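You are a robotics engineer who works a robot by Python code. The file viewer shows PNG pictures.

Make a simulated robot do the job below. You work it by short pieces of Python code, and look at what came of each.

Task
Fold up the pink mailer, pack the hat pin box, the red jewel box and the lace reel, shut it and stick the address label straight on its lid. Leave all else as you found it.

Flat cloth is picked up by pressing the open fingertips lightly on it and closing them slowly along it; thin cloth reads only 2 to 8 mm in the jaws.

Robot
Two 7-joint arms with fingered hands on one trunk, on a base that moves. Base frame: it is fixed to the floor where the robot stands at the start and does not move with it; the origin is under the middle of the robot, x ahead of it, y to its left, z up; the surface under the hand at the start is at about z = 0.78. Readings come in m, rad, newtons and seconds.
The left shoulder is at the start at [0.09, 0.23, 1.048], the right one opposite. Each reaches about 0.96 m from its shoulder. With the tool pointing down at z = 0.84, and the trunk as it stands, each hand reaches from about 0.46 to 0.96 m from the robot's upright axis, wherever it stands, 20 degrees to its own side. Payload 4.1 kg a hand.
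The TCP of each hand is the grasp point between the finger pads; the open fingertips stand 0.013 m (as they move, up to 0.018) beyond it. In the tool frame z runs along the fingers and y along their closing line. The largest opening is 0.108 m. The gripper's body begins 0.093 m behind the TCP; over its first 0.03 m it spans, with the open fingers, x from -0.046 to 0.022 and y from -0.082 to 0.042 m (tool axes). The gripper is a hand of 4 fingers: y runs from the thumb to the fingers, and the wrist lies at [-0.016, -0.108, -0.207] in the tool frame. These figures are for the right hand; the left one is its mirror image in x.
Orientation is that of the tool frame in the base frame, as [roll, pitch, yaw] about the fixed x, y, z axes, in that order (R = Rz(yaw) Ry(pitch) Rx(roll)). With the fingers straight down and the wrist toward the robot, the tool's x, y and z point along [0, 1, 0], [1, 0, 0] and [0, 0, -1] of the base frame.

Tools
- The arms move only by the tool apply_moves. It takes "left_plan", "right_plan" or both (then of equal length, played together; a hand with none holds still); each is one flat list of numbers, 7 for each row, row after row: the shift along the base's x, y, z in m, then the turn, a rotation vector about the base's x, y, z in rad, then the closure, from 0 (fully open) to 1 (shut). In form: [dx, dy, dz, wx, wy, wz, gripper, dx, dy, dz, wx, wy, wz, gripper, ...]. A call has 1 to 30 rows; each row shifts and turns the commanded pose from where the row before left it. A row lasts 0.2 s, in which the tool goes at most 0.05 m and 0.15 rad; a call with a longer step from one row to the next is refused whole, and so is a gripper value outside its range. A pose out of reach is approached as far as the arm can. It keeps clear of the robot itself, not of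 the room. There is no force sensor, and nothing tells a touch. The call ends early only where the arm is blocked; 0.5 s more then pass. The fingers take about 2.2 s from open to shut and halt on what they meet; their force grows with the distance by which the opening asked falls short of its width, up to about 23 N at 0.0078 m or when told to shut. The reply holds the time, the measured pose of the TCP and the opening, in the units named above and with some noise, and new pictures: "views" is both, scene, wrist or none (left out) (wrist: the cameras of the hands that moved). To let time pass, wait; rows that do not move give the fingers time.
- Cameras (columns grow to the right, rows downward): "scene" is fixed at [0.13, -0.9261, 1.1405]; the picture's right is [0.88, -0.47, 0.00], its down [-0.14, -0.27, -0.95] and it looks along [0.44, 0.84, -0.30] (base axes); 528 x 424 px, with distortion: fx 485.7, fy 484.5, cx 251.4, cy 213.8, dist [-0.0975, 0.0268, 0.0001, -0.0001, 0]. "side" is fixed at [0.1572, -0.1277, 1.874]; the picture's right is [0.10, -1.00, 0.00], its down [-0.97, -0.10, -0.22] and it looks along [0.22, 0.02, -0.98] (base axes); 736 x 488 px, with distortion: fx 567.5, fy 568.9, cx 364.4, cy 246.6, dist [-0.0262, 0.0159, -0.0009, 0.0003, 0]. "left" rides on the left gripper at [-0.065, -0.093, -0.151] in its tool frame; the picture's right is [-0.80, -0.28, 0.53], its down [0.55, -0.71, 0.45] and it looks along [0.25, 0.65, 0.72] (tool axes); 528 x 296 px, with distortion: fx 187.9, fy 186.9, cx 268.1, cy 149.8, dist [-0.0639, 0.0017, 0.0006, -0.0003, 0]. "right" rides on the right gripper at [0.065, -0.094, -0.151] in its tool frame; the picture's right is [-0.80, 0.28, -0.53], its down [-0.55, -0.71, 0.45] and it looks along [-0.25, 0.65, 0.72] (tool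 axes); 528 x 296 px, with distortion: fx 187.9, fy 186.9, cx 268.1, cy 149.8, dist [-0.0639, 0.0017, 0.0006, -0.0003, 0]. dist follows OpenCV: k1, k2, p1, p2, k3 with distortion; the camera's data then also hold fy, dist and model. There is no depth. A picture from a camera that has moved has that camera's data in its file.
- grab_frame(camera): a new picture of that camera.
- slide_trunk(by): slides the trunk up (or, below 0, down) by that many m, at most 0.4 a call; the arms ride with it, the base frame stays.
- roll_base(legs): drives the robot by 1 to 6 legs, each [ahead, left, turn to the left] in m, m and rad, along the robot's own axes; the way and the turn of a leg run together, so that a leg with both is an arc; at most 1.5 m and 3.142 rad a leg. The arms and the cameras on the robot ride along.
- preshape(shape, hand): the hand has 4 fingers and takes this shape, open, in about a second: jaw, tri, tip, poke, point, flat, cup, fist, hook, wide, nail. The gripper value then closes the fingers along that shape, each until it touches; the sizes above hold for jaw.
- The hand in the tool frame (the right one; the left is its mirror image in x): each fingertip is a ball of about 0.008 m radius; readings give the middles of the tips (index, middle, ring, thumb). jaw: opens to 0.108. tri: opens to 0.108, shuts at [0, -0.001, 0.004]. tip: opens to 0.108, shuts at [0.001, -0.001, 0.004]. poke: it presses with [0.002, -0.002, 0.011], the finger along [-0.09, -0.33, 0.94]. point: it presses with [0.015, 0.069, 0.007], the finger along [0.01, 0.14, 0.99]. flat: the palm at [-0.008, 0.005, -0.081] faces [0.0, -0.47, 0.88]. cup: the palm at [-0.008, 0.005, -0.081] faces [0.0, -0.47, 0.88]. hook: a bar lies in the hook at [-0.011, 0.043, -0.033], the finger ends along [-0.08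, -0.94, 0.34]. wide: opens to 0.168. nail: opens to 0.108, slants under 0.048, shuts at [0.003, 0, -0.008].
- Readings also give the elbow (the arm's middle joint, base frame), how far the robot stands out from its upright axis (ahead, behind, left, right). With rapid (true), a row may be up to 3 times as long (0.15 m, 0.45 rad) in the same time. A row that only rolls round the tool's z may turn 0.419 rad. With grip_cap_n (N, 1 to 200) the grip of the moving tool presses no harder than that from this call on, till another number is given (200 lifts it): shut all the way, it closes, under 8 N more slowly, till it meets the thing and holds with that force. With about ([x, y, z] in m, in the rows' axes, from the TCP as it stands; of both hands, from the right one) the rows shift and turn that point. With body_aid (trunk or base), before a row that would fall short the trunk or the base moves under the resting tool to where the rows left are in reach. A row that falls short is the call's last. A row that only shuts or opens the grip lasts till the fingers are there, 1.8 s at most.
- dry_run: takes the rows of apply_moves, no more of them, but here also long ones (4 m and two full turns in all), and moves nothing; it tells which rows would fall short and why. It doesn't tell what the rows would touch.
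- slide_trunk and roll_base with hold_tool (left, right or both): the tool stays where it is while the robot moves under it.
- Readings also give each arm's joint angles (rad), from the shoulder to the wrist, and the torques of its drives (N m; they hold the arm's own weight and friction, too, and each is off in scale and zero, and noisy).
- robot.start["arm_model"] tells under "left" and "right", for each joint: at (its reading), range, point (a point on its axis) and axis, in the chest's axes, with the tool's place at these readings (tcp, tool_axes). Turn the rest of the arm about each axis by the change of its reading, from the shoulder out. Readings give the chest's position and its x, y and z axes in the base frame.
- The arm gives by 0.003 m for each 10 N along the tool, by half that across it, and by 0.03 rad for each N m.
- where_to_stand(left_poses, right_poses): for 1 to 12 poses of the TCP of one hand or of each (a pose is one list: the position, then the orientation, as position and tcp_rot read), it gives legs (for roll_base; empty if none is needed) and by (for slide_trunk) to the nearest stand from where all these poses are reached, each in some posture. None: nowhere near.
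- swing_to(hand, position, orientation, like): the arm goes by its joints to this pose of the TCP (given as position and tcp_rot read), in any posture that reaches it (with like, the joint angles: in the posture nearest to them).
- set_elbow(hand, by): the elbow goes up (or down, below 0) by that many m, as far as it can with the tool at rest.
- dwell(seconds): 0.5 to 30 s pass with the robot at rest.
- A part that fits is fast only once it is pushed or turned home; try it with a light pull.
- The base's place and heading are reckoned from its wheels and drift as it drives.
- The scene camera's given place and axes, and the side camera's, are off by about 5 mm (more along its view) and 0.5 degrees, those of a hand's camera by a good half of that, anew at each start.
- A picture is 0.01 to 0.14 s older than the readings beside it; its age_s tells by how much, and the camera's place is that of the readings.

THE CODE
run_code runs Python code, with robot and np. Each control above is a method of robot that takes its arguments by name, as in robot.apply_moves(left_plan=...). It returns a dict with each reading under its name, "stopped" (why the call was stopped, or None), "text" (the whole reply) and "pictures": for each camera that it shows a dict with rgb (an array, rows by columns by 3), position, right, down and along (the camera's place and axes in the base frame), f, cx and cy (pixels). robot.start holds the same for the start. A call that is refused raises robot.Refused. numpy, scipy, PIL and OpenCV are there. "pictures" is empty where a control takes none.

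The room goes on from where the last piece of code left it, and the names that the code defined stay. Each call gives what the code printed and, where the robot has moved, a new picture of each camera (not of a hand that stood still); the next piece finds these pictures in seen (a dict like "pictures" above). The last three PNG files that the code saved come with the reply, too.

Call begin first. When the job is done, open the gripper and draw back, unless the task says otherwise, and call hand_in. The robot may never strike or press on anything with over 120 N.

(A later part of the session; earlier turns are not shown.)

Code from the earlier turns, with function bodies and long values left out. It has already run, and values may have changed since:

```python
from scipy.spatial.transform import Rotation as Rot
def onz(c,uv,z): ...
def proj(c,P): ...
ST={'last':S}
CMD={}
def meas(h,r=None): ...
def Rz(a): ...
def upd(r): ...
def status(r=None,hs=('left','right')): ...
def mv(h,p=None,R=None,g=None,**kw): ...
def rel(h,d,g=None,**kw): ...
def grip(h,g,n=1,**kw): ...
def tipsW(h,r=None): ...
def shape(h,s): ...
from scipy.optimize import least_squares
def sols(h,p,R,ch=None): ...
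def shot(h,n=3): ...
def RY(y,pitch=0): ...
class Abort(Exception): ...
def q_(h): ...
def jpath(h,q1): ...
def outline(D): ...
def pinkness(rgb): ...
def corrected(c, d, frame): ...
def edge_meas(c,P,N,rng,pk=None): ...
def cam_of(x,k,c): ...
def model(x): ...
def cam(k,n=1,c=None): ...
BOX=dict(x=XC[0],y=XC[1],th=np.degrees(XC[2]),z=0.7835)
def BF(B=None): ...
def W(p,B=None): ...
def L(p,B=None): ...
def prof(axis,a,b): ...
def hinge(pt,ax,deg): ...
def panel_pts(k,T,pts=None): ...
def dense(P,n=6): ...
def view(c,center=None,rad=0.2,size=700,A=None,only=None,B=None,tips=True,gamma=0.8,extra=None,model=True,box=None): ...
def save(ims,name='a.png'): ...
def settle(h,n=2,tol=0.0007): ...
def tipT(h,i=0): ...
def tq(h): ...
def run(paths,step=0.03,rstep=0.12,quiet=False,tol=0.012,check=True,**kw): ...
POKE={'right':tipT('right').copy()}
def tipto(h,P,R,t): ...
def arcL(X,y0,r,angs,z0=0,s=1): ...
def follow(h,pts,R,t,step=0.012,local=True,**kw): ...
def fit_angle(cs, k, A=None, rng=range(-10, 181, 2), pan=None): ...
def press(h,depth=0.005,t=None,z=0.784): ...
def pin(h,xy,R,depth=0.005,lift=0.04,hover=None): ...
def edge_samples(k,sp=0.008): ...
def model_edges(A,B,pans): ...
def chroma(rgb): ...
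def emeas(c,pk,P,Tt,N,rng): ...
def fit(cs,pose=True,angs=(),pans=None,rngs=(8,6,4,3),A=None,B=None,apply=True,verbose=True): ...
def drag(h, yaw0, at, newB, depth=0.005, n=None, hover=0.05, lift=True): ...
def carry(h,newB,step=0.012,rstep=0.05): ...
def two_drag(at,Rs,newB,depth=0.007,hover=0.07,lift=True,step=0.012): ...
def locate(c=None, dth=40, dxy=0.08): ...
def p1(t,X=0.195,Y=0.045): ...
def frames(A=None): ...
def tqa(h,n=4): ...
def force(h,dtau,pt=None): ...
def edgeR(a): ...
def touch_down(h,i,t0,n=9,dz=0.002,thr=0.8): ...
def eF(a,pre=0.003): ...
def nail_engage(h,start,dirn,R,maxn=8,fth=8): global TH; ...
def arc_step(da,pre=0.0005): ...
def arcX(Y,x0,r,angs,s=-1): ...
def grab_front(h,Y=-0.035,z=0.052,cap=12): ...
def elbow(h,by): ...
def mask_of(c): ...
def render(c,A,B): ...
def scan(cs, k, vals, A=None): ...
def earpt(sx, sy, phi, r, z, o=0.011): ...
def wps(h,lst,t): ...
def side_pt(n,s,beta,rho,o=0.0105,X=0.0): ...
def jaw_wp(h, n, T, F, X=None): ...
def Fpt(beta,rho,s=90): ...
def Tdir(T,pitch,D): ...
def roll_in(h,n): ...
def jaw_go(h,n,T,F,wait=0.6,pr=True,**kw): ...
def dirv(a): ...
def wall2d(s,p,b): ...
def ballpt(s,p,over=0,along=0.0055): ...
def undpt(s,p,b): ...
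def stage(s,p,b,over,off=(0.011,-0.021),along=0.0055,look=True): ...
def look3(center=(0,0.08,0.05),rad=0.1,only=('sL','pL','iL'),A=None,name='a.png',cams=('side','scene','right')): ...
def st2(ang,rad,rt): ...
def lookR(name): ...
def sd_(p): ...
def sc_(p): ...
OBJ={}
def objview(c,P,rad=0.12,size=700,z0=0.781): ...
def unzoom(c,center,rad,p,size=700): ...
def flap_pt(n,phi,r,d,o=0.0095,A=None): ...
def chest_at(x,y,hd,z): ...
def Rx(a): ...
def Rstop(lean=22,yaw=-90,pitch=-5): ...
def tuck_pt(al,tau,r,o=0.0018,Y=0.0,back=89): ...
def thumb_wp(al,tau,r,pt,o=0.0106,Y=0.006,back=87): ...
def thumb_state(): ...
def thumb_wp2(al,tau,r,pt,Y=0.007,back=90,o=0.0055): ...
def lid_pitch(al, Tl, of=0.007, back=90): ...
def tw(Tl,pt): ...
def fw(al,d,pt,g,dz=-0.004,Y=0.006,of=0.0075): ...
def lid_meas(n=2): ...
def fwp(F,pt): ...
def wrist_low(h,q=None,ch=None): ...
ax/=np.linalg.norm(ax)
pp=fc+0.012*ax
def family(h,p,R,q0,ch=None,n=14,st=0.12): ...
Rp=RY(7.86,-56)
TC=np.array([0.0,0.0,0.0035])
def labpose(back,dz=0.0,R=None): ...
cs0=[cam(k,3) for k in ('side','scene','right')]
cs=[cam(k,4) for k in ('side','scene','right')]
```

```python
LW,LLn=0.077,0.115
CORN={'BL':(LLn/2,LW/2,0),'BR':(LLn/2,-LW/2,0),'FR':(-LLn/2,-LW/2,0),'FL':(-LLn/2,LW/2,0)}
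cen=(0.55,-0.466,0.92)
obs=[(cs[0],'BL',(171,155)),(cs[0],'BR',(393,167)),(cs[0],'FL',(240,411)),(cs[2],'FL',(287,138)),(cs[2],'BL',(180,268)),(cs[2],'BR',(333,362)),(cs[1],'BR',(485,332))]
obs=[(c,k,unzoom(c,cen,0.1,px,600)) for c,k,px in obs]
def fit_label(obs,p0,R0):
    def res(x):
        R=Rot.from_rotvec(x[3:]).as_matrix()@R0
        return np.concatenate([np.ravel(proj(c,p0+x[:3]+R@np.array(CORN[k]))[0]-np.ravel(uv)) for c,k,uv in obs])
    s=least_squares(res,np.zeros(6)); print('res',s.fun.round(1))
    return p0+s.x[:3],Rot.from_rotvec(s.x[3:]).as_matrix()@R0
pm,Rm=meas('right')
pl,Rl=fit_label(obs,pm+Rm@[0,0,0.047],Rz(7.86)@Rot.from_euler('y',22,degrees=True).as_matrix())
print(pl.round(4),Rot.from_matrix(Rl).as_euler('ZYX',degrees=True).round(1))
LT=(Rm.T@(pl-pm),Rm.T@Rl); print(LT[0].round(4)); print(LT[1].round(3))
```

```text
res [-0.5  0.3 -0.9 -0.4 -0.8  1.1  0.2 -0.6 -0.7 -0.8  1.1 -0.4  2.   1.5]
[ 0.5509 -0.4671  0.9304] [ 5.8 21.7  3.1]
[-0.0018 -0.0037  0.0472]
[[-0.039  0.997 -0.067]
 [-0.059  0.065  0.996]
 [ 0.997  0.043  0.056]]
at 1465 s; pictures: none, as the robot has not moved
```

```python
fit([cs[0],cs[1]],angs=(),pans=['back','sR','pR','sL','pL','front'],rngs=(4,3,2))
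ZL=0.0725; XC0,YC0=0.001,-0.0205
def label_target(tilt,dz=0.0,dx=0.0,dy=0.0,dyaw=0.0):
    Rl=Rz(BOX['th']+dyaw)@Rot.from_euler('y',tilt,degrees=True).as_matrix()
    far=W((XC0+LLn/2+dx,YC0+dy,ZL+dz)); pl=far-Rl@[LLn/2,0,0]
    R=Rl@LT[1].T; return pl-R@LT[0],R
pt_,Rt_=label_target(21); print(L(pt_).round(4),pt_.round(3)); print(Rt_.round(2))
for ch in (None,chest_at(-0.15,0.19,-0.223,1.225)):
    print('---')
    for k,q in family('right',pt_,Rt_,[0.9,0.1,-1.6,1.5,2.1,1.5,-1.2],ch,n=4): print(k,q.round(2),wrist_low('right',q,ch))
```

```text
fit n [118, 129] med 0.09 {'x': 0.4747, 'y': 0.182, 'th': 2.0062, 'z': 0.7835} {}
[-0.0391 -0.0205  0.1109] [0.436 0.16  0.894]
[[-0.1   0.3   0.95]
 [ 0.99  0.08  0.08]
 [-0.05  0.95 -0.3 ]]
---
-4 [ 0.25 -0.08 -1.    1.65  1.52  0.74 -1.64] (array([0.222, 0.122, 0.802]), array([ 0.32,  0.06, -0.94]), array([-0.02, -0.13,  0.86]))
-3 [ 0.41  0.01 -1.14  1.65  1.68  0.95 -1.63] (array([0.222, 0.122, 0.802]), array([ 0.33,  0.05, -0.94]), array([ 0.03, -0.17,  0.88]))
-2 [ 0.58  0.07 -1.3   1.65  1.82  1.17 -1.59] (array([0.222, 0.12 , 0.802]), array([ 0.33,  0.01, -0.94]), array([ 0.08, -0.19,  0.91]))
-1 [ 0.76  0.09 -1.47  1.64  1.96  1.37 -1.52] (array([0.222, 0.118, 0.802]), array([ 0.34, -0.06, -0.94]), array([ 0.13, -0.2 ,  0.95]))
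0 [ 0.94  0.08 -1.63  1.62  2.11  1.56 -1.43] (array([0.223, 0.114, 0.801]), array([ 0.34, -0.16, -0.93]), array([ 0.18, -0.19,  0.99]))
1 [ 1.11  0.03 -1.79  1.6   2.28  1.73 -1.31] (array([0.223, 0.109, 0.799]), array([ 0.35, -0.27, -0.9 ]), array([ 0.21, -0.17,  1.04]))
2 [ 1.27 -0.04 -1.93  1.57  2.48  1.85 -1.16] (array([0.223, 0.104, 0.797]), array([ 0.34, -0.41, -0.84]), array([ 0.23, -0.13,  1.09]))
3 [ 1.41 -0.13 -2.06  1.52  2.69  1.94 -0.99] (array([0.222, 0.098, 0.795]), array([ 0.33, -0.56, -0.76]), array([ 0.24, -0.09,  1.12]))
4 [ 1.5  -0.21 -2.16  1.48  2.86  1.97 -0.86] (array([0.221, 0.094, 0.794]), array([ 0.31, -0.66, -0.68]), array([ 0.23, -0.05,  1.15]))
---
-4 [ 0.25  0.19 -0.94  1.86  1.68  0.72 -1.63] (array([0.222, 0.122, 0.802]), array([ 0.33,  0.05, -0.94]), array([-0.03, -0.12,  0.86]))
-3 [ 0.41  0.29 -1.12  1.86  1.77  0.94 -1.59] (array([0.222, 0.12 , 0.802]), array([ 0.33,  0.01, -0.94]), array([ 0.02, -0.16,  0.89]))
-2 [ 0.58  0.35 -1.3   1.86  1.87  1.16 -1.53] (array([0.222, 0.118, 0.802]), array([ 0.34, -0.05, -0.94]), array([ 0.07, -0.19,  0.92]))
-1 [ 0.76  0.37 -1.49  1.86  1.97  1.37 -1.46] (array([0.223, 0.115, 0.801]), array([ 0.34, -0.13, -0.93]), array([ 0.12, -0.19,  0.97]))
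0 [ 0.94  0.35 -1.67  1.85  2.09  1.57 -1.36] (array([0.223, 0.111, 0.8  ]), array([ 0.34, -0.22, -0.91]), array([ 0.17, -0.18,  1.01]))
1 [ 1.11  0.3  -1.85  1.83  2.22  1.75 -1.25] (array([0.223, 0.107, 0.798]), array([ 0.35, -0.33, -0.88]), array([ 0.21, -0.15,  1.06]))
2 [ 1.27  0.21 -2.01  1.8   2.39  1.9  -1.11] (array([0.223, 0.102, 0.796]), array([ 0.34, -0.46, -0.82]), array([ 0.24, -0.11,  1.1 ]))
3 [ 1.4   0.11 -2.15  1.76  2.58  2.01 -0.94] (array([0.222, 0.096, 0.795]), array([ 0.32, -0.6 , -0.73]), array([ 0.25, -0.07,  1.14]))
4 [ 1.36  0.14 -2.11  1.77  2.52  1.98 -0.99] (array([0.222, 0.098, 0.795]), array([ 0.33, -0.56, -0.76]), array([ 0.25, -0.08,  1.13]))
at 1465 s; pictures: none, as the robot has not moved
```

```python
ph,Rh=label_target(21,dz=0.05)
run({'right':[(np.array([0.47,-0.33,0.98]),Rh)]},step=0.02); print(wrist_low('right'))
run({'right':[(np.array([0.44,-0.08,0.98]),Rh)]},step=0.02); print(wrist_low('right'))
run({'right':[(ph+[0,0,0.02],Rh),(ph,Rh)]},step=0.02); print(wrist_low('right'))
settle('right')
cs=[cam(k,4) for k in ('side','scene','right')]
def lab_now():
    pm,Rm=meas('right'); return pm+Rm@LT[0],Rm@LT[1]
def lab_corners(pl,Rl): return np.array([pl+Rl@np.array(CORN[k]) for k in CORN])
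cen=W((0,-0.02,0.11))
save([view(c,center=cen,rad=0.13,size=600,model=False,extra=lab_corners(*lab_now())) for c in cs],'a.png')
```

```text
right p [ 0.4704 -0.3292  0.9793] err [ 0.4  0.8 -0.7] rerr [ 0.3  0.1 -0.2] w 0.0001 tri q [ 0.34  0.95 -0.66  1.95  1.82  0.56 -0.99]
(array([ 0.254, -0.389,  0.882]), array([ 0.33, -0.55, -0.76]), array([-0.07, -0.48,  1.02]))
right p [ 0.4406 -0.0791  0.9781] err [ 0.6  0.9 -1.9] rerr [0.2 0.2 0.4] w 0.0013 tri q [ 0.43  0.59 -0.9   2.15  2.08  0.84 -1.68]
(array([ 0.225, -0.112,  0.889]), array([ 0.32,  0.09, -0.94]), array([-0.  , -0.38,  0.94]))
right p [0.436  0.1611 0.9431] err [-0.4  0.9 -1.3] rerr [0.3 0.  0.3] w 0.0013 tri q [ 0.47  0.04 -1.13  1.78  1.83  0.99 -1.78]
(array([0.219, 0.129, 0.85 ]), array([ 0.31,  0.19, -0.93]), array([ 0.05, -0.18,  0.89]))
at 1476 s; pictures: scene, right, side, a.png
```

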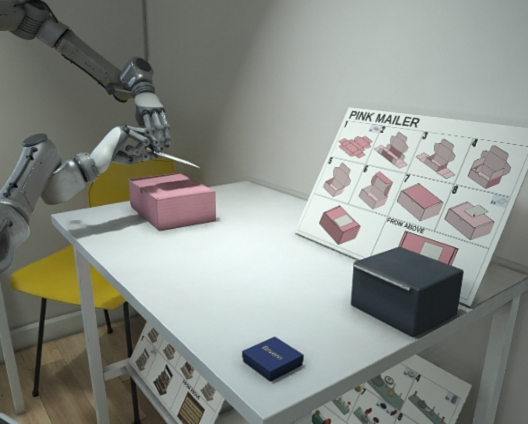

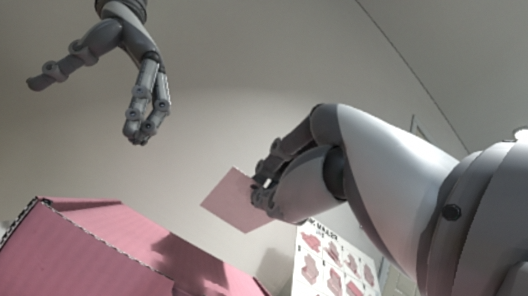

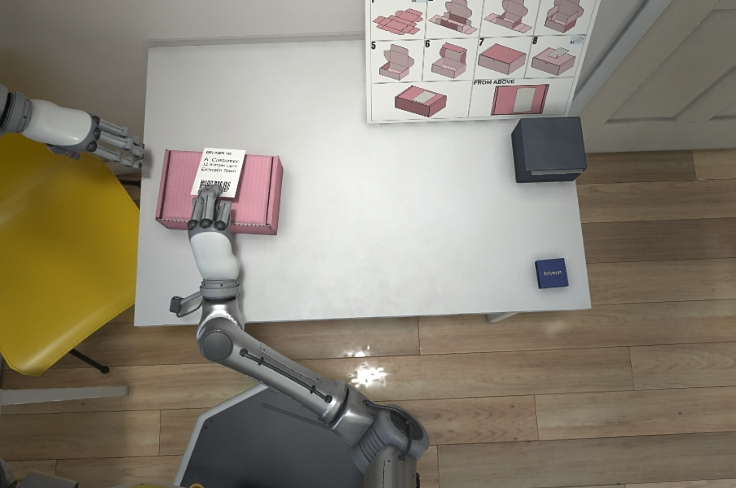

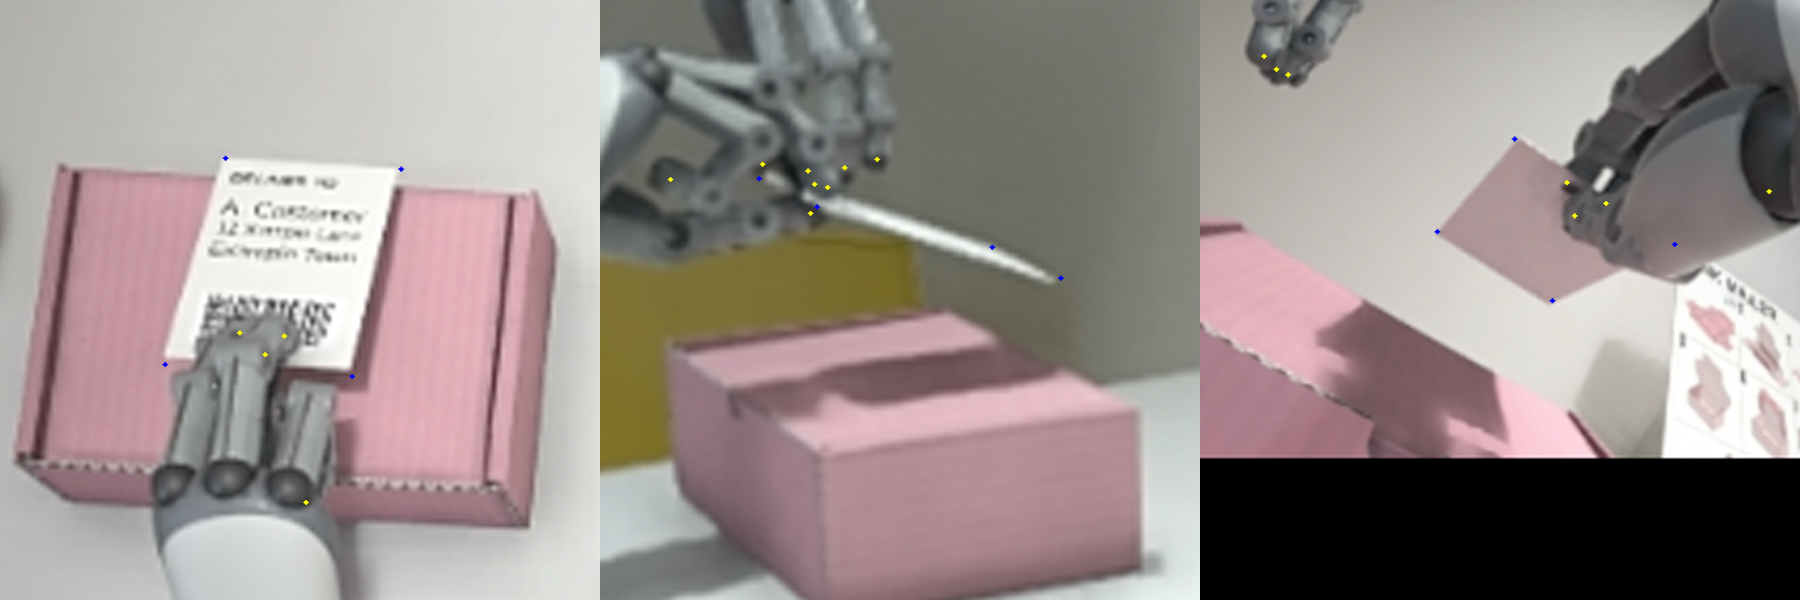

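```python
shape('left','poke')
ph,Rh=label_target(21,dz=0.016)
run({'right':[(ph,Rh)]},step=0.008); settle('right'); print(wrist_low('right'))
cs=[cam(k,8) for k in ('side','scene','right')]
cen=W((0.003,-0.02,0.105))
save([view(c,center=cen,rad=0.08,size=640,model=False,tips=False,gamma=1.3) for c in cs],'a.png')
for c in cs:
    uv=proj(c,lab_corners(*lab_now())); u0=unzoom(c,cen,0.08,(0,0),640); u1=unzoom(c,cen,0.08,(640,640),640)
    print(((uv-u0)/(u1-u0)*640).round(0).tolist())
```

```text
right p [0.4353 0.1599 0.9122] err [-1.1 -0.3  1.8] rerr [ 0.1  0.2 -0.4] w 0.0007 tri q [ 0.45  0.04 -1.16  1.71  1.75  1.   -1.7 ]
(array([0.222, 0.123, 0.818]), array([ 0.32,  0.09, -0.94]), array([ 0.04, -0.18,  0.89]))
[[217.0, 129.0], [514.0, 144.0], [436.0, 499.0], [120.0, 482.0]]
[[470.0, 333.0], [591.0, 391.0], [172.0, 278.0], [68.0, 224.0]]
[[141.0, 300.0], [355.0, 427.0], [586.0, 323.0], [289.0, 128.0]]
at 1481 s; pictures: scene, right, left, side, a.png
```

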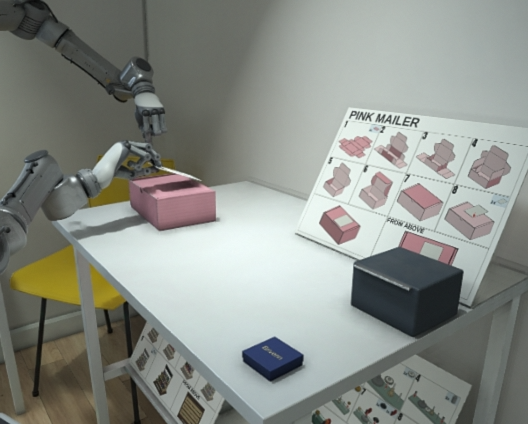

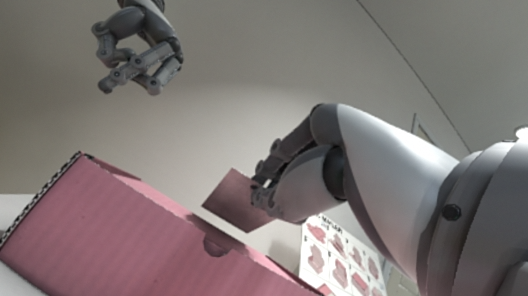

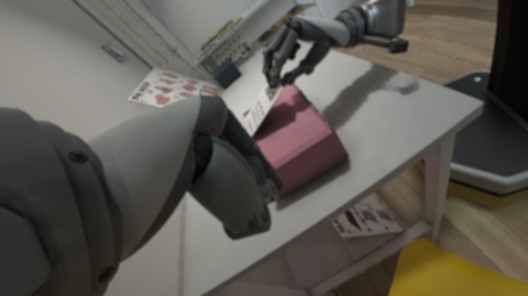

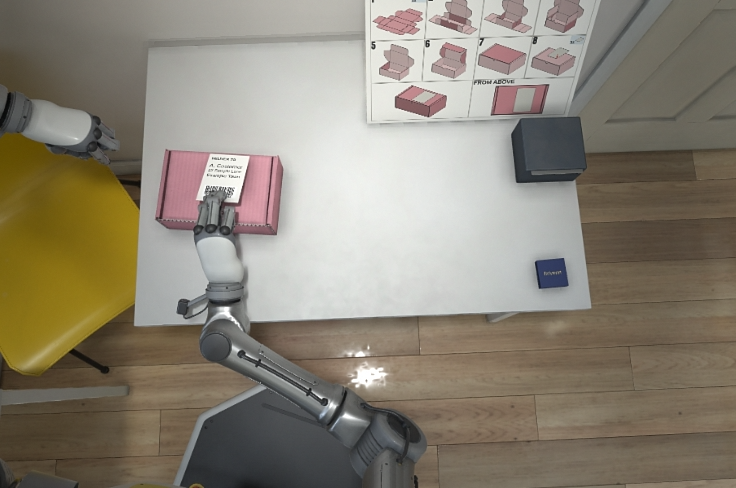

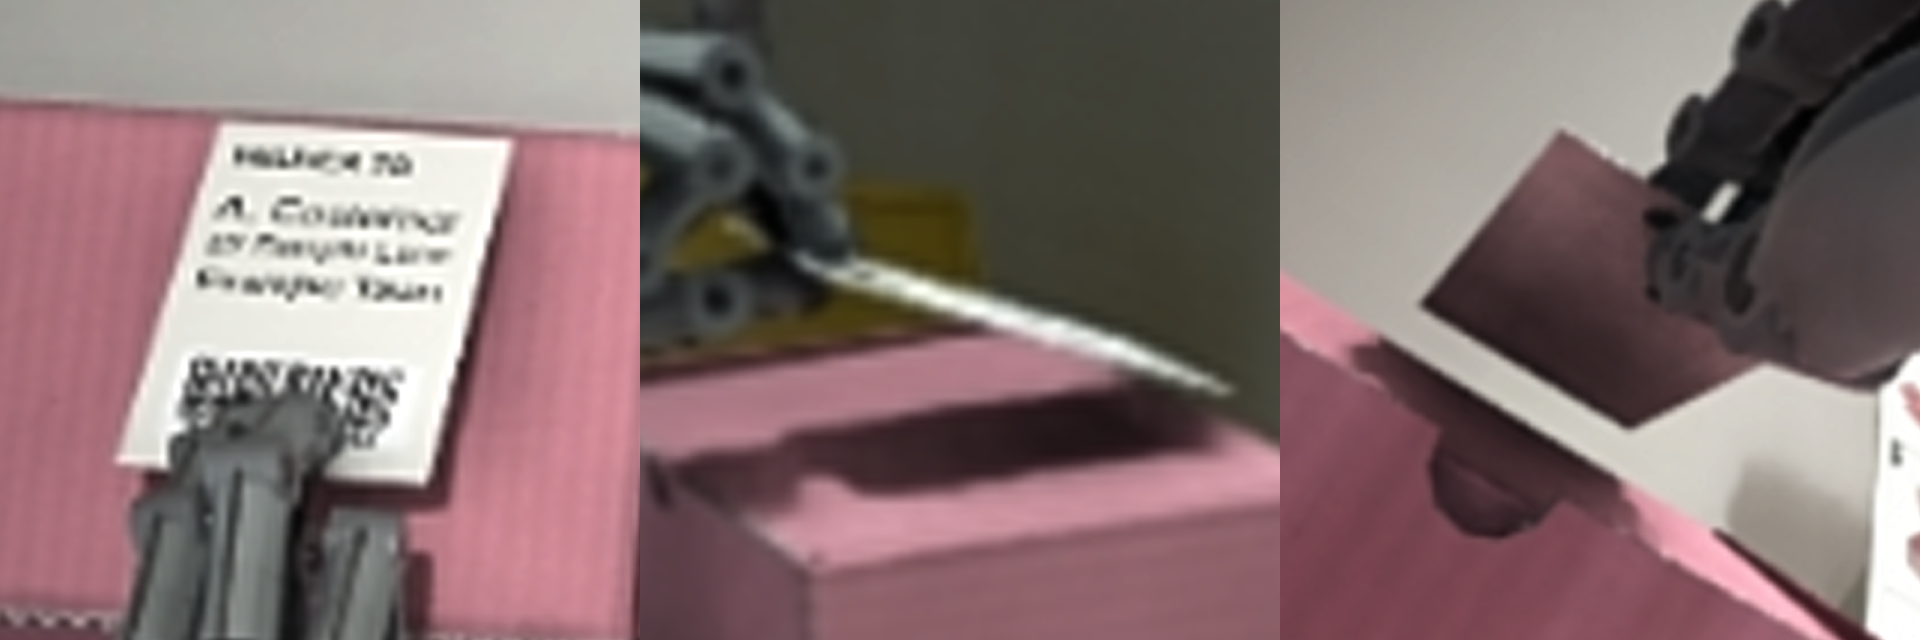

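```python
def U(c,px): return unzoom(c,cen,0.08,px,640)
o_side=[(cs[0],k,U(cs[0],px)) for k,px in [('BL',(218,124)),('BR',(515,141)),('FR',(433,484)),('FL',(116,463))]]
o_sc=[(cs[1],k,U(cs[1],px)) for k,px in [('BR',(598,393)),('FL',(80,222))]]
o_r=[(cs[2],k,U(cs[2],px)) for k,px in [('BL',(138,304)),('BR',(348,431)),('FL',(281,128))]]
def report(pl,Rl):
    e=Rot.from_matrix(Rz(-BOX['th'])@Rl).as_euler('ZYX',degrees=True)
    print('yaw,tilt,roll',e.round(1),'corners',L(lab_corners(pl,Rl)).round(4).tolist())
report(*lab_now())
for o in (o_side+o_sc,o_side+o_sc+o_r,o_side+o_r):
    pl,Rl=fit_label(o,*lab_now()); report(pl,Rl)
# box edge direction in the same side picture
for px in [(0,98),(640,134)]: print(L(onz(cs[0],U(cs[0],px),0.7835+0.074)).round(4))
```

```text
yaw,tilt,roll [ 0.1 20.9 -0.3] corners [[0.0586, 0.0174, 0.0875], [0.0589, -0.0596, 0.0879], [-0.0485, -0.0598, 0.129], [-0.0488, 0.0172, 0.1286]]
res [ 0.2 -0.1 -0.  -0.3 -0.2 -0.   0.1  0.5  0.   0.3  0.1 -0.3]
yaw,tilt,roll [-0.4 22.5 -0.7] corners [[0.0611, 0.0176, 0.0854], [0.061, -0.0594, 0.0863], [-0.0453, -0.0587, 0.1303], [-0.0451, 0.0183, 0.1294]]
res [ 0.1 -0.4 -0.  -0.4 -0.1  0.2  0.2  0.5  0.1  0.4  0.1 -0.1 -0.3  0.1  0.2  0.   0.  -0.3]
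yaw,tilt,roll [-0.3 22.  -0.3] corners [[0.0615, 0.0177, 0.0858], [0.0613, -0.0593, 0.0861], [-0.0454, -0.0587, 0.1292], [-0.0451, 0.0183, 0.1288]]
res [ 0.1 -0.5 -0.  -0.4 -0.1  0.2  0.2  0.4 -0.3  0.1  0.2  0.2  0.1 -0.3]
yaw,tilt,roll [-0.3 22.  -0.1] corners [[0.0617, 0.0177, 0.0858], [0.0613, -0.0593, 0.0859], [-0.0453, -0.0587, 0.129], [-0.0449, 0.0183, 0.1289]]
[[0.0691 0.0794 0.074 ]]
[[ 0.069 -0.089  0.074]]
at 1481 s; pictures: none, as the robot has not moved
```

```python
pl,Rl=fit_label(o_side+o_sc+o_r,*lab_now()); pm,Rm=meas('right'); LT=(Rm.T@(pl-pm),Rm.T@Rl)
XC0=0.0015
Rq=RY(BOX['th']-90,-6); t=POKE['left']
run({'left':[(tipto('left',W((0.06,0.14,0.15)),Rq,t),Rq),(tipto('left',W((0.054,-0.0205,0.125)),Rq,t),Rq)]},step=0.02); settle('left')
ph,Rh=label_target(21,dz=0.005)
run({'right':[(ph,Rh)]},step=0.003); settle('right'); report(*lab_now()); print(wrist_low('right'))
cs=[cam(k,6) for k in ('side','scene','right')]
cen=W((0.003,-0.02,0.1))
save([view(c,center=cen,rad=0.1,size=600,model=False,gamma=1.0,extra=lab_corners(*lab_now())) for c in cs],'a.png')
print(L(tipsW('left')[0]),L(tipsW('right')).round(4))
```

```text
res [ 0.1 -0.4 -0.  -0.4 -0.1  0.2  0.2  0.5  0.1  0.4  0.1 -0.1 -0.3  0.1  0.2  0.   0.  -0.3]
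left p [0.5336 0.1661 0.9105] err [ 1.2  1.  -0.9] rerr [-0.2  0.   0.1] w 0.0 poke q [ 1.37  1.13 -1.9   1.41 -0.31  0.64  1.52]
right p [0.4334 0.1581 0.8987] err [-0.1 -0.9 -0.6] rerr [-0.2  0.2 -0.2] w 0.0 tri q [ 0.45  0.04 -1.19  1.67  1.7   1.01 -1.63]
yaw,tilt,roll [ 0.1 20.8 -0.2] corners [[0.059, 0.0183, 0.0781], [0.0592, -0.0587, 0.0784], [-0.0483, -0.0588, 0.1192], [-0.0485, 0.0182, 0.119]]
(array([0.22 , 0.12 , 0.803]), array([ 0.35,  0.03, -0.94]), array([ 0.04, -0.18,  0.89]))
[ 0.0541 -0.0191  0.1238] [[-0.0372 -0.0114  0.1213]
 [-0.0373 -0.0307  0.1203]
 [-0.1095 -0.0521  0.1329]
 [-0.0413 -0.0205  0.1084]]
at 1489 s; pictures: scene, right, left, side, a.png
```

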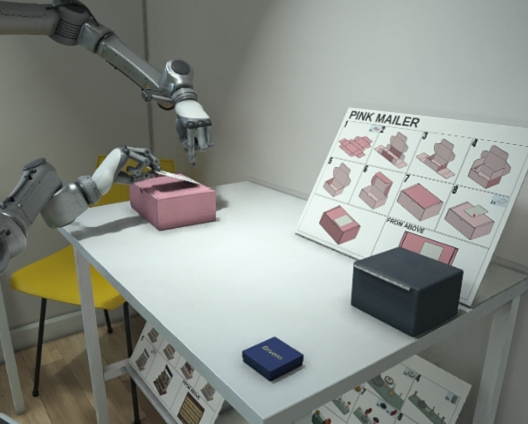

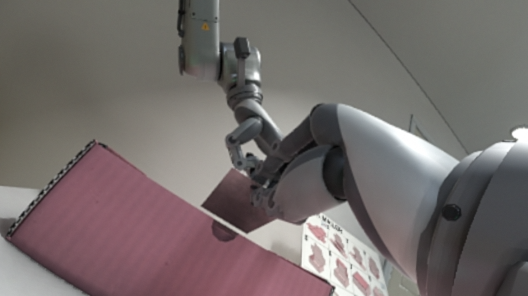

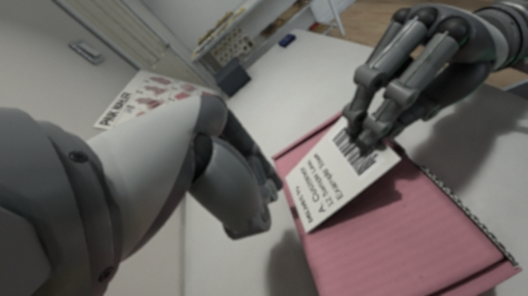

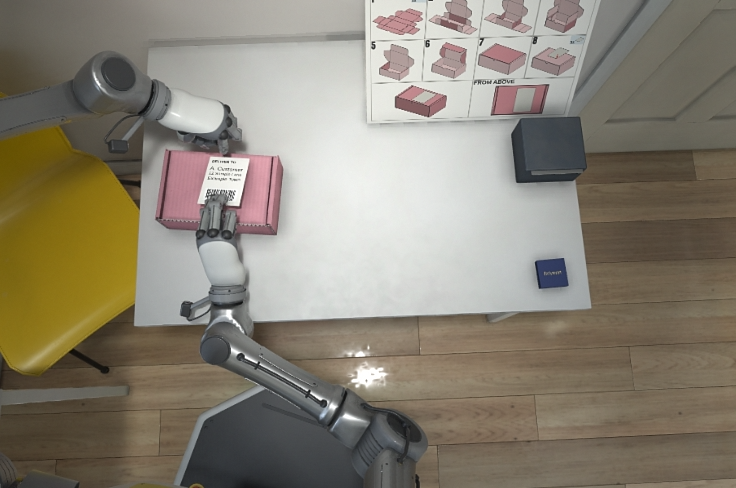

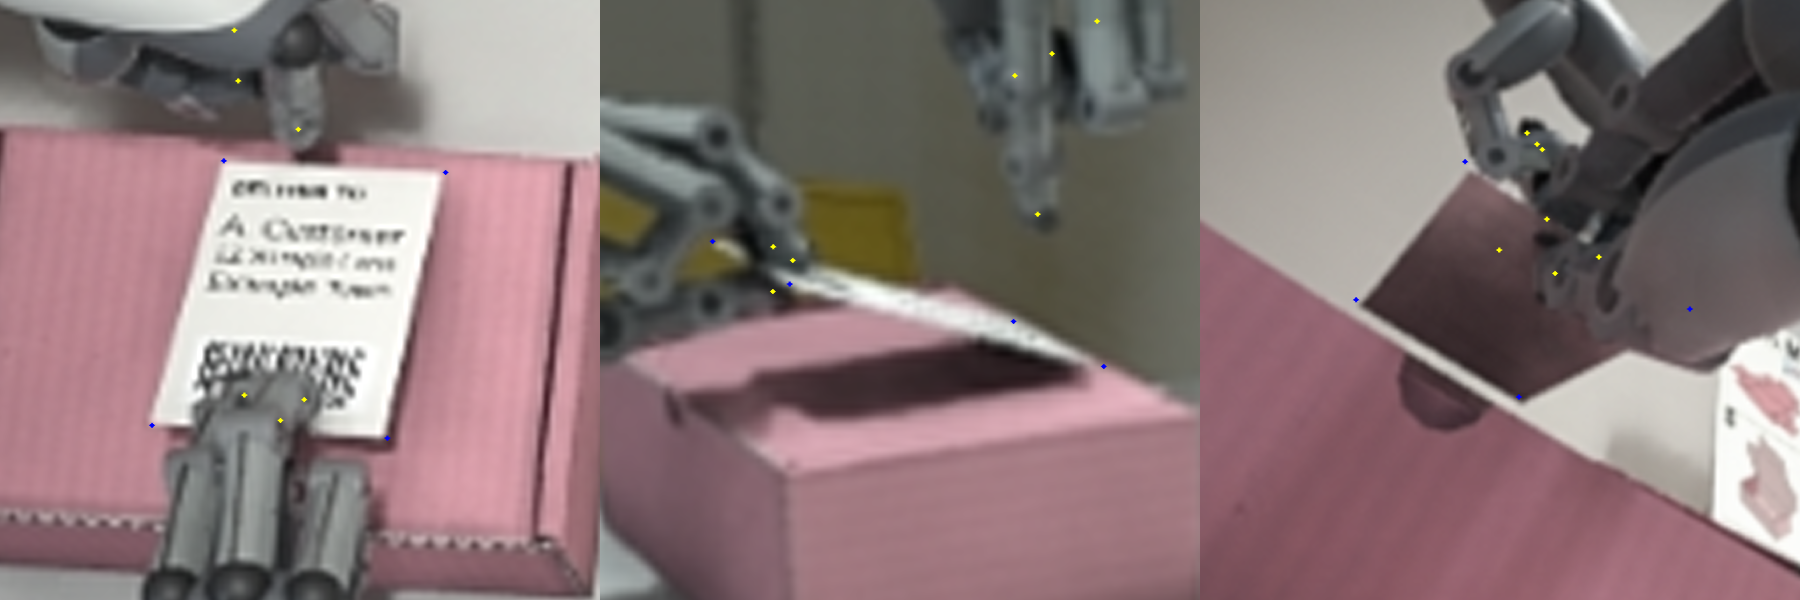

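```python
rel('right',(0,0,-0.008),step=0.002); report(*lab_now()); print(wrist_low('right'))
t=POKE['left']
mv('left',tipto('left',W((0.0525,-0.0205,0.094)),Rq,t),Rq,step=0.008); settle('left')
for dz in (-0.007,-0.004,-0.003,-0.002,-0.002):
    rel('left',(0,0,dz),step=0.002,quiet=True)
    e=(meas('left')[0]-CMD['left'][0])*1000; print(L(tipsW('left')[0]).round(4),e.round(1))
    if e[2]>3.5: break
cs=[cam(k,6) for k in ('side','scene','left')]
save([view(c,center=cen,rad=0.1,size=600,model=False,gamma=1.0,extra=lab_corners(*lab_now())) for c in cs],'a.png')
```

```text
right p [0.4361 0.159  0.891 ] err [ 2.6 -0.  -0.3] rerr [-0.2 -0.2  0.1] w 0.0 tri q [ 0.45  0.04 -1.2   1.64  1.68  1.01 -1.59]
yaw,tilt,roll [ 0.1 20.8 -0.2] corners [[0.0616, 0.018, 0.0693], [0.0618, -0.059, 0.0696], [-0.0457, -0.0591, 0.1105], [-0.0459, 0.0179, 0.1103]]
(array([0.221, 0.119, 0.795]), array([ 0.35,  0.01, -0.94]), array([ 0.04, -0.18,  0.89]))
left p [0.5309 0.1654 0.879 ] err [-0.   0.4 -1.4] rerr [-0.3  0.2  0.1] w 0.0 poke q [ 1.3   1.09 -1.88  1.38 -0.3   0.62  1.48]
[ 0.0526 -0.0183  0.0875] [-0.1  0.2  0.7]
[ 0.0519 -0.019   0.0847] [-0.5 -1.1  2.3]
[ 0.0538 -0.0207  0.0841] [ 1.6 -1.3  4.3]
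at 1496 s; pictures: scene, right, left, side, a.png
```

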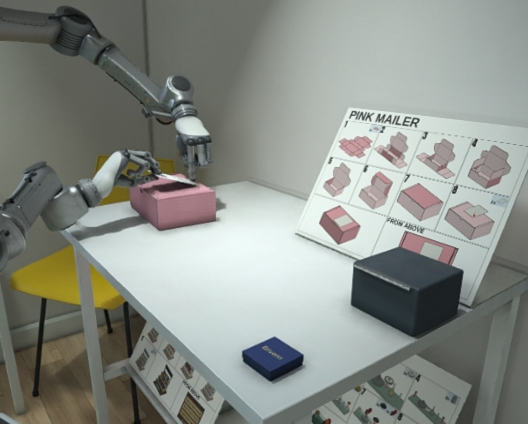

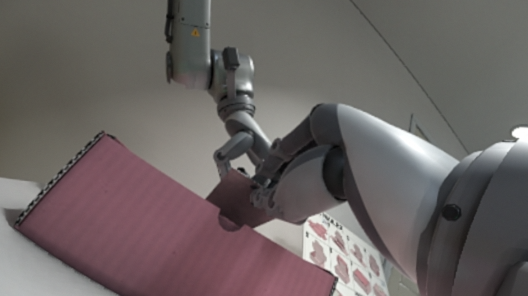

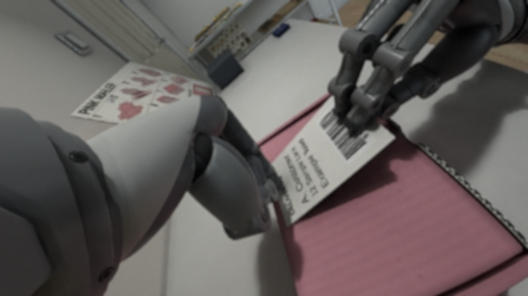

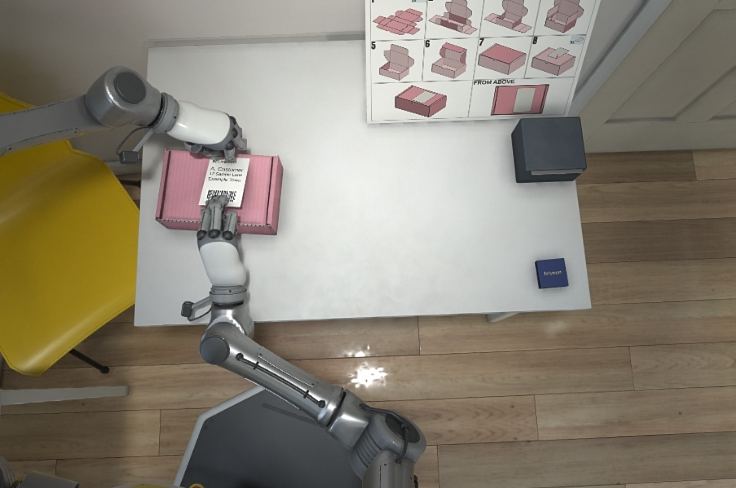

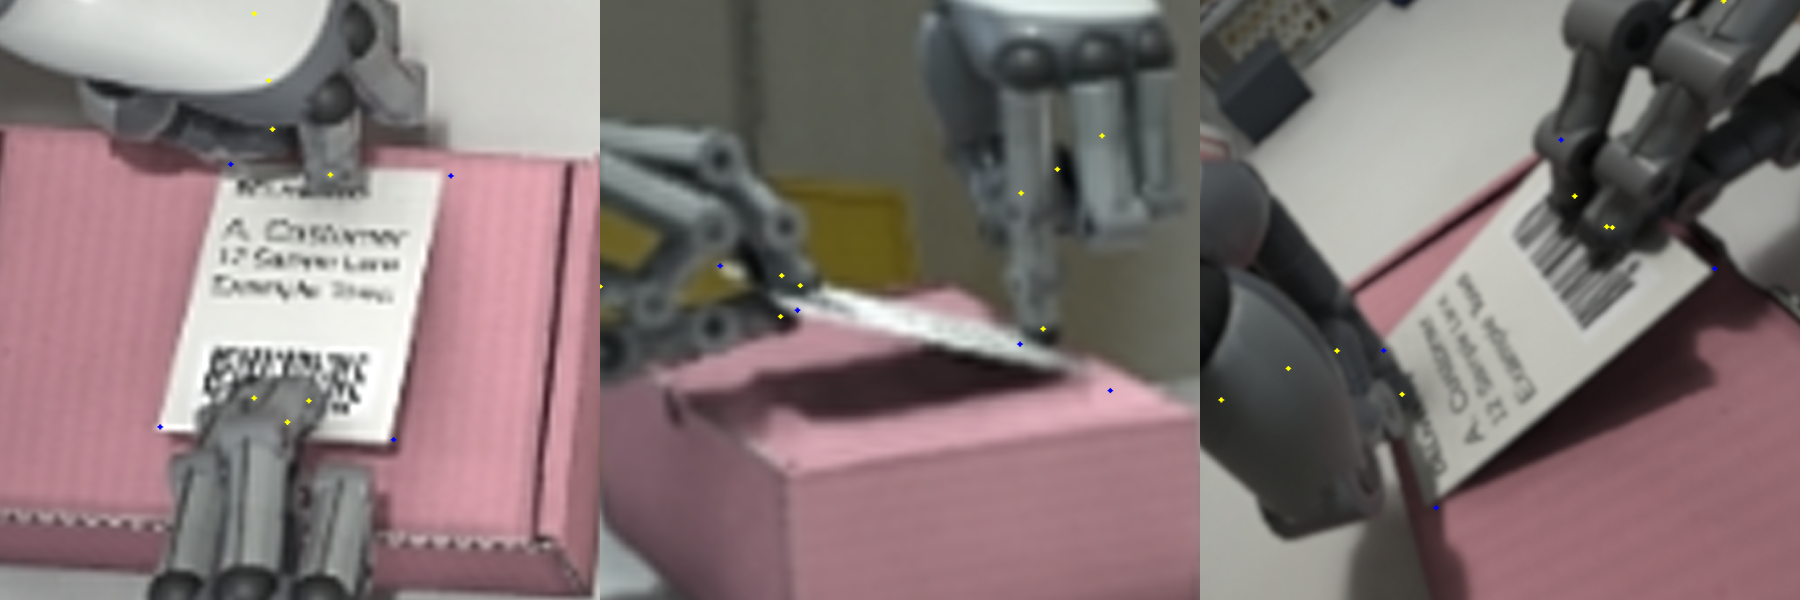

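```python
grip('right',0.93,1); grip('right',0.84,1); upd(robot.dwell(seconds=0.5))
print(np.round(ST['last']['right_fingertips'],4))
c0=[cam(k,2) for k in ('side','scene','left')]
save([view(c,center=cen,rad=0.1,size=600,model=False,gamma=1.0) for c in c0],'b.png')
Xb=Rz(BOX['th'])@np.array([1.0,0,0])
p0=CMD['right'][0].copy(); q0=CMD['left'][0].copy()
run({'right':[(p0-0.008*Xb+[0,0,-0.001],None),(p0-0.018*Xb+[0,0,-0.001],None),(p0-0.03*Xb+[0,0,0.002],None)],
     'left':[(q0+[0,0,-0.0005],None),(q0+[0,0,-0.001],None),(q0+[0,0,-0.002],None)]},step=0.002)
cs=[cam(k,4) for k in ('side','scene','left')]
save([view(c,center=cen,rad=0.1,size=600,model=False,gamma=1.0) for c in cs],'a.png')
print(L(tipsW('left')[0]).round(4))
```

```text
[[ 0.0089  0.0161  0.0036]
 [-0.0089  0.0161  0.0035]
 [-0.0262 -0.0088 -0.0599]
 [-0.001  -0.0185  0.0027]]
right p [0.4033 0.1577 0.8929] err [-0.2 -0.3 -0.4] rerr [-0.1 -0.2  0.2] w 0.0174 tri q [ 0.4   0.06 -1.23  1.73  1.66  1.03 -1.64]
left p [0.5302 0.1651 0.8658] err [-0.7  0.1  1.4] rerr [0.1 0.2 0.1] w 0.0 poke q [ 1.28  1.08 -1.87  1.37 -0.3   0.61  1.46]
[ 0.0511 -0.0107  0.0827]
at 1502 s; pictures: scene, right, left, side, b.png, a.png
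```

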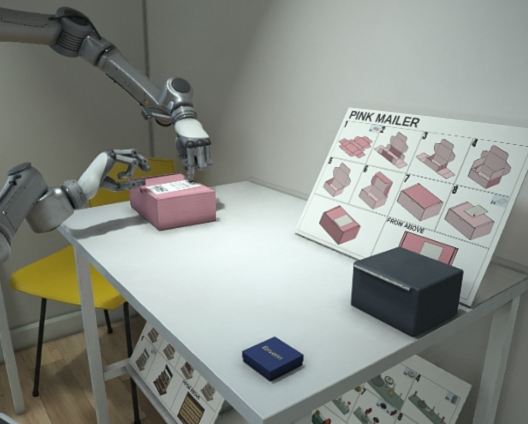

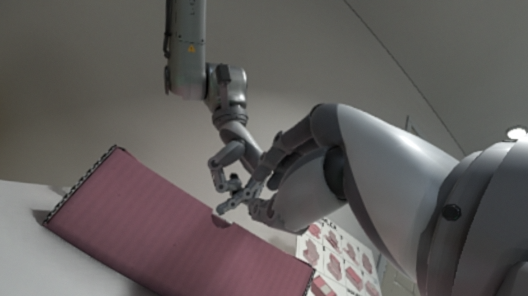

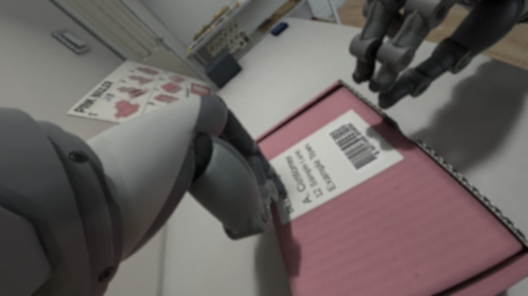

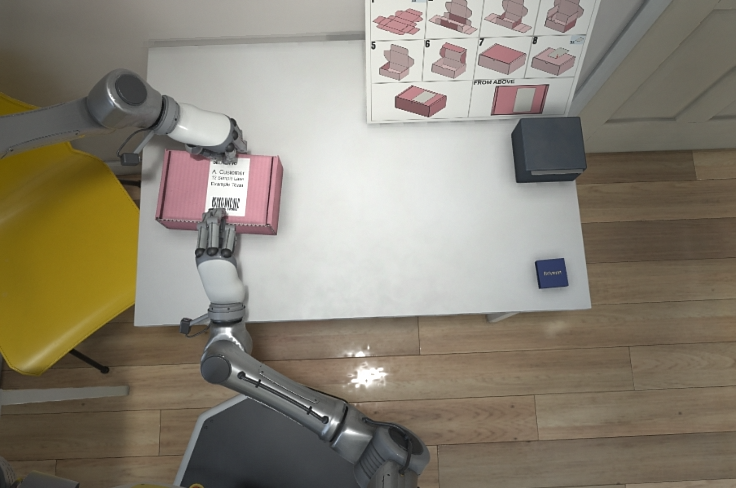

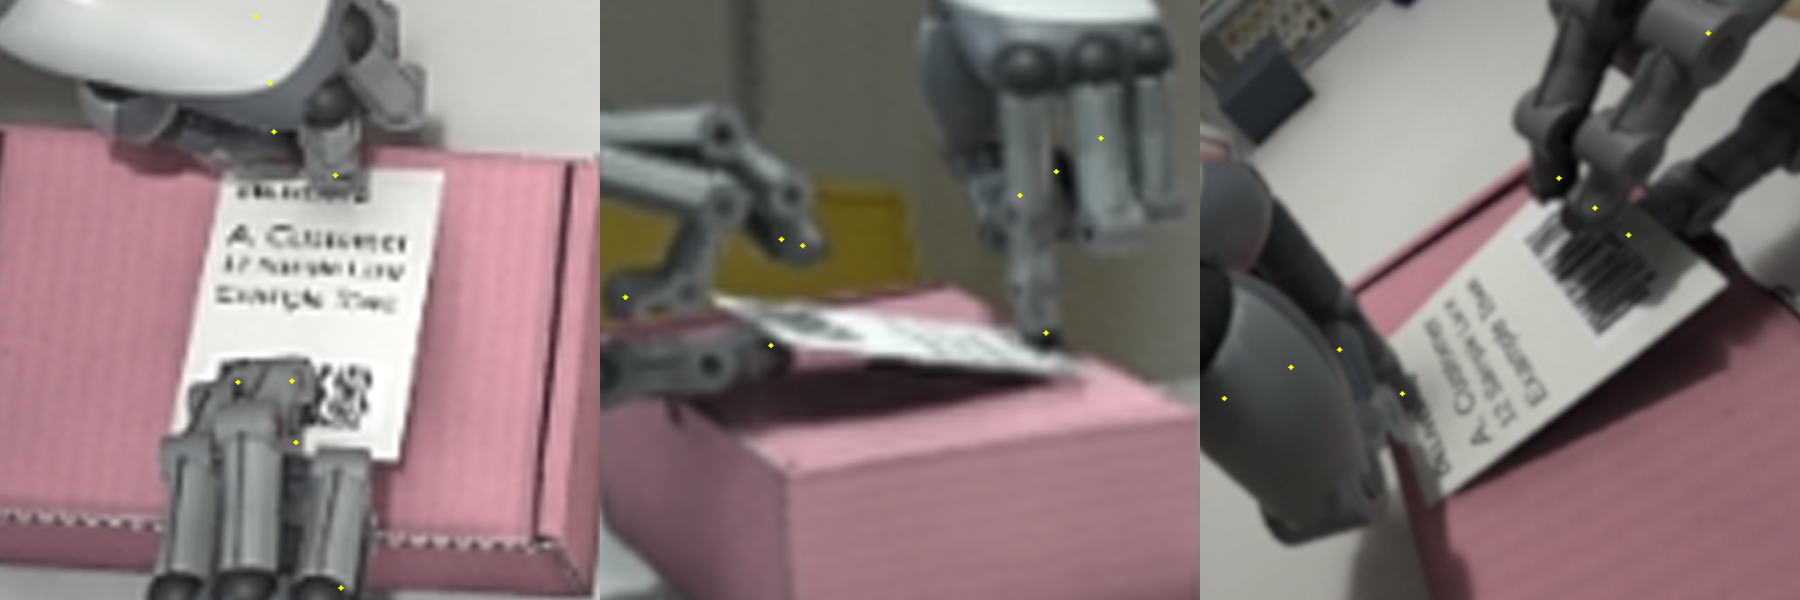

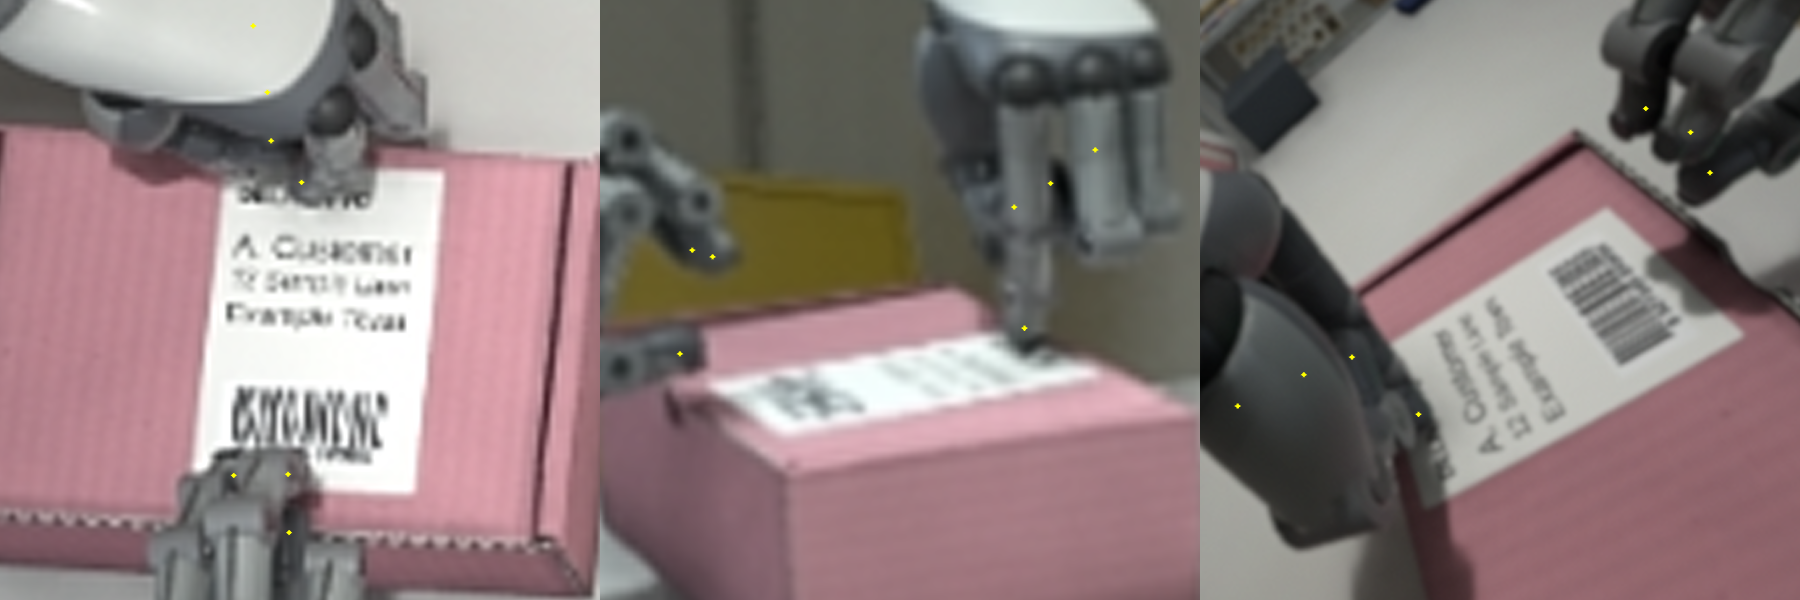

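```python
run({'right':[(CMD['right'][0]-0.01*Xb+[0,0,0.05],None),(np.array([0.40,0.0,0.98]),None)]},step=0.02)
rel('left',(0,0,0.02),step=0.003,tol=0.02)
rel('left',(0.0,0.06,0.06))
cs=[cam(k,8) for k in ('side','scene','left')]
fit(cs[:2],angs=(),pans=['back','sR','pR','sL','pL','front'],rngs=(4,3,2))
zt=0.7835+0.0735
cen=W((0.0,-0.01,0.074))
save([view(cs[0],center=cen,rad=0.125,size=900,model=False,tips=False,gamma=1.3),view(cs[1],center=cen,rad=0.125,size=900,model=False,tips=False,gamma=1.3)],'a.png')
```

```text
right p [0.401  0.0012 0.9815] err [1.  1.2 1.5] rerr [-0.1 -0.2  0.2] w 0.0174 tri q [ 0.41  0.46 -1.02  2.19  2.    0.94 -1.81]
left p [0.5308 0.1658 0.8865] err [-0.1  0.8  2.1] rerr [ 0.1  0.1 -0. ] w 0.0 poke q [ 1.32  1.1  -1.88  1.4  -0.31  0.62  1.5 ]
left p [0.5289 0.2269 0.9434] err [-2.   1.9 -1. ] rerr [ 0.1 -0.1 -0.4] w 0.0 poke q [ 1.41  1.25 -1.92  1.44 -0.3   0.74  1.48]
fit n [117, 122] med 0.11 {'x': 0.4748, 'y': 0.182, 'th': 2.0166, 'z': 0.7835} {}
at 1508 s; pictures: scene, right, left, side, a.png
```

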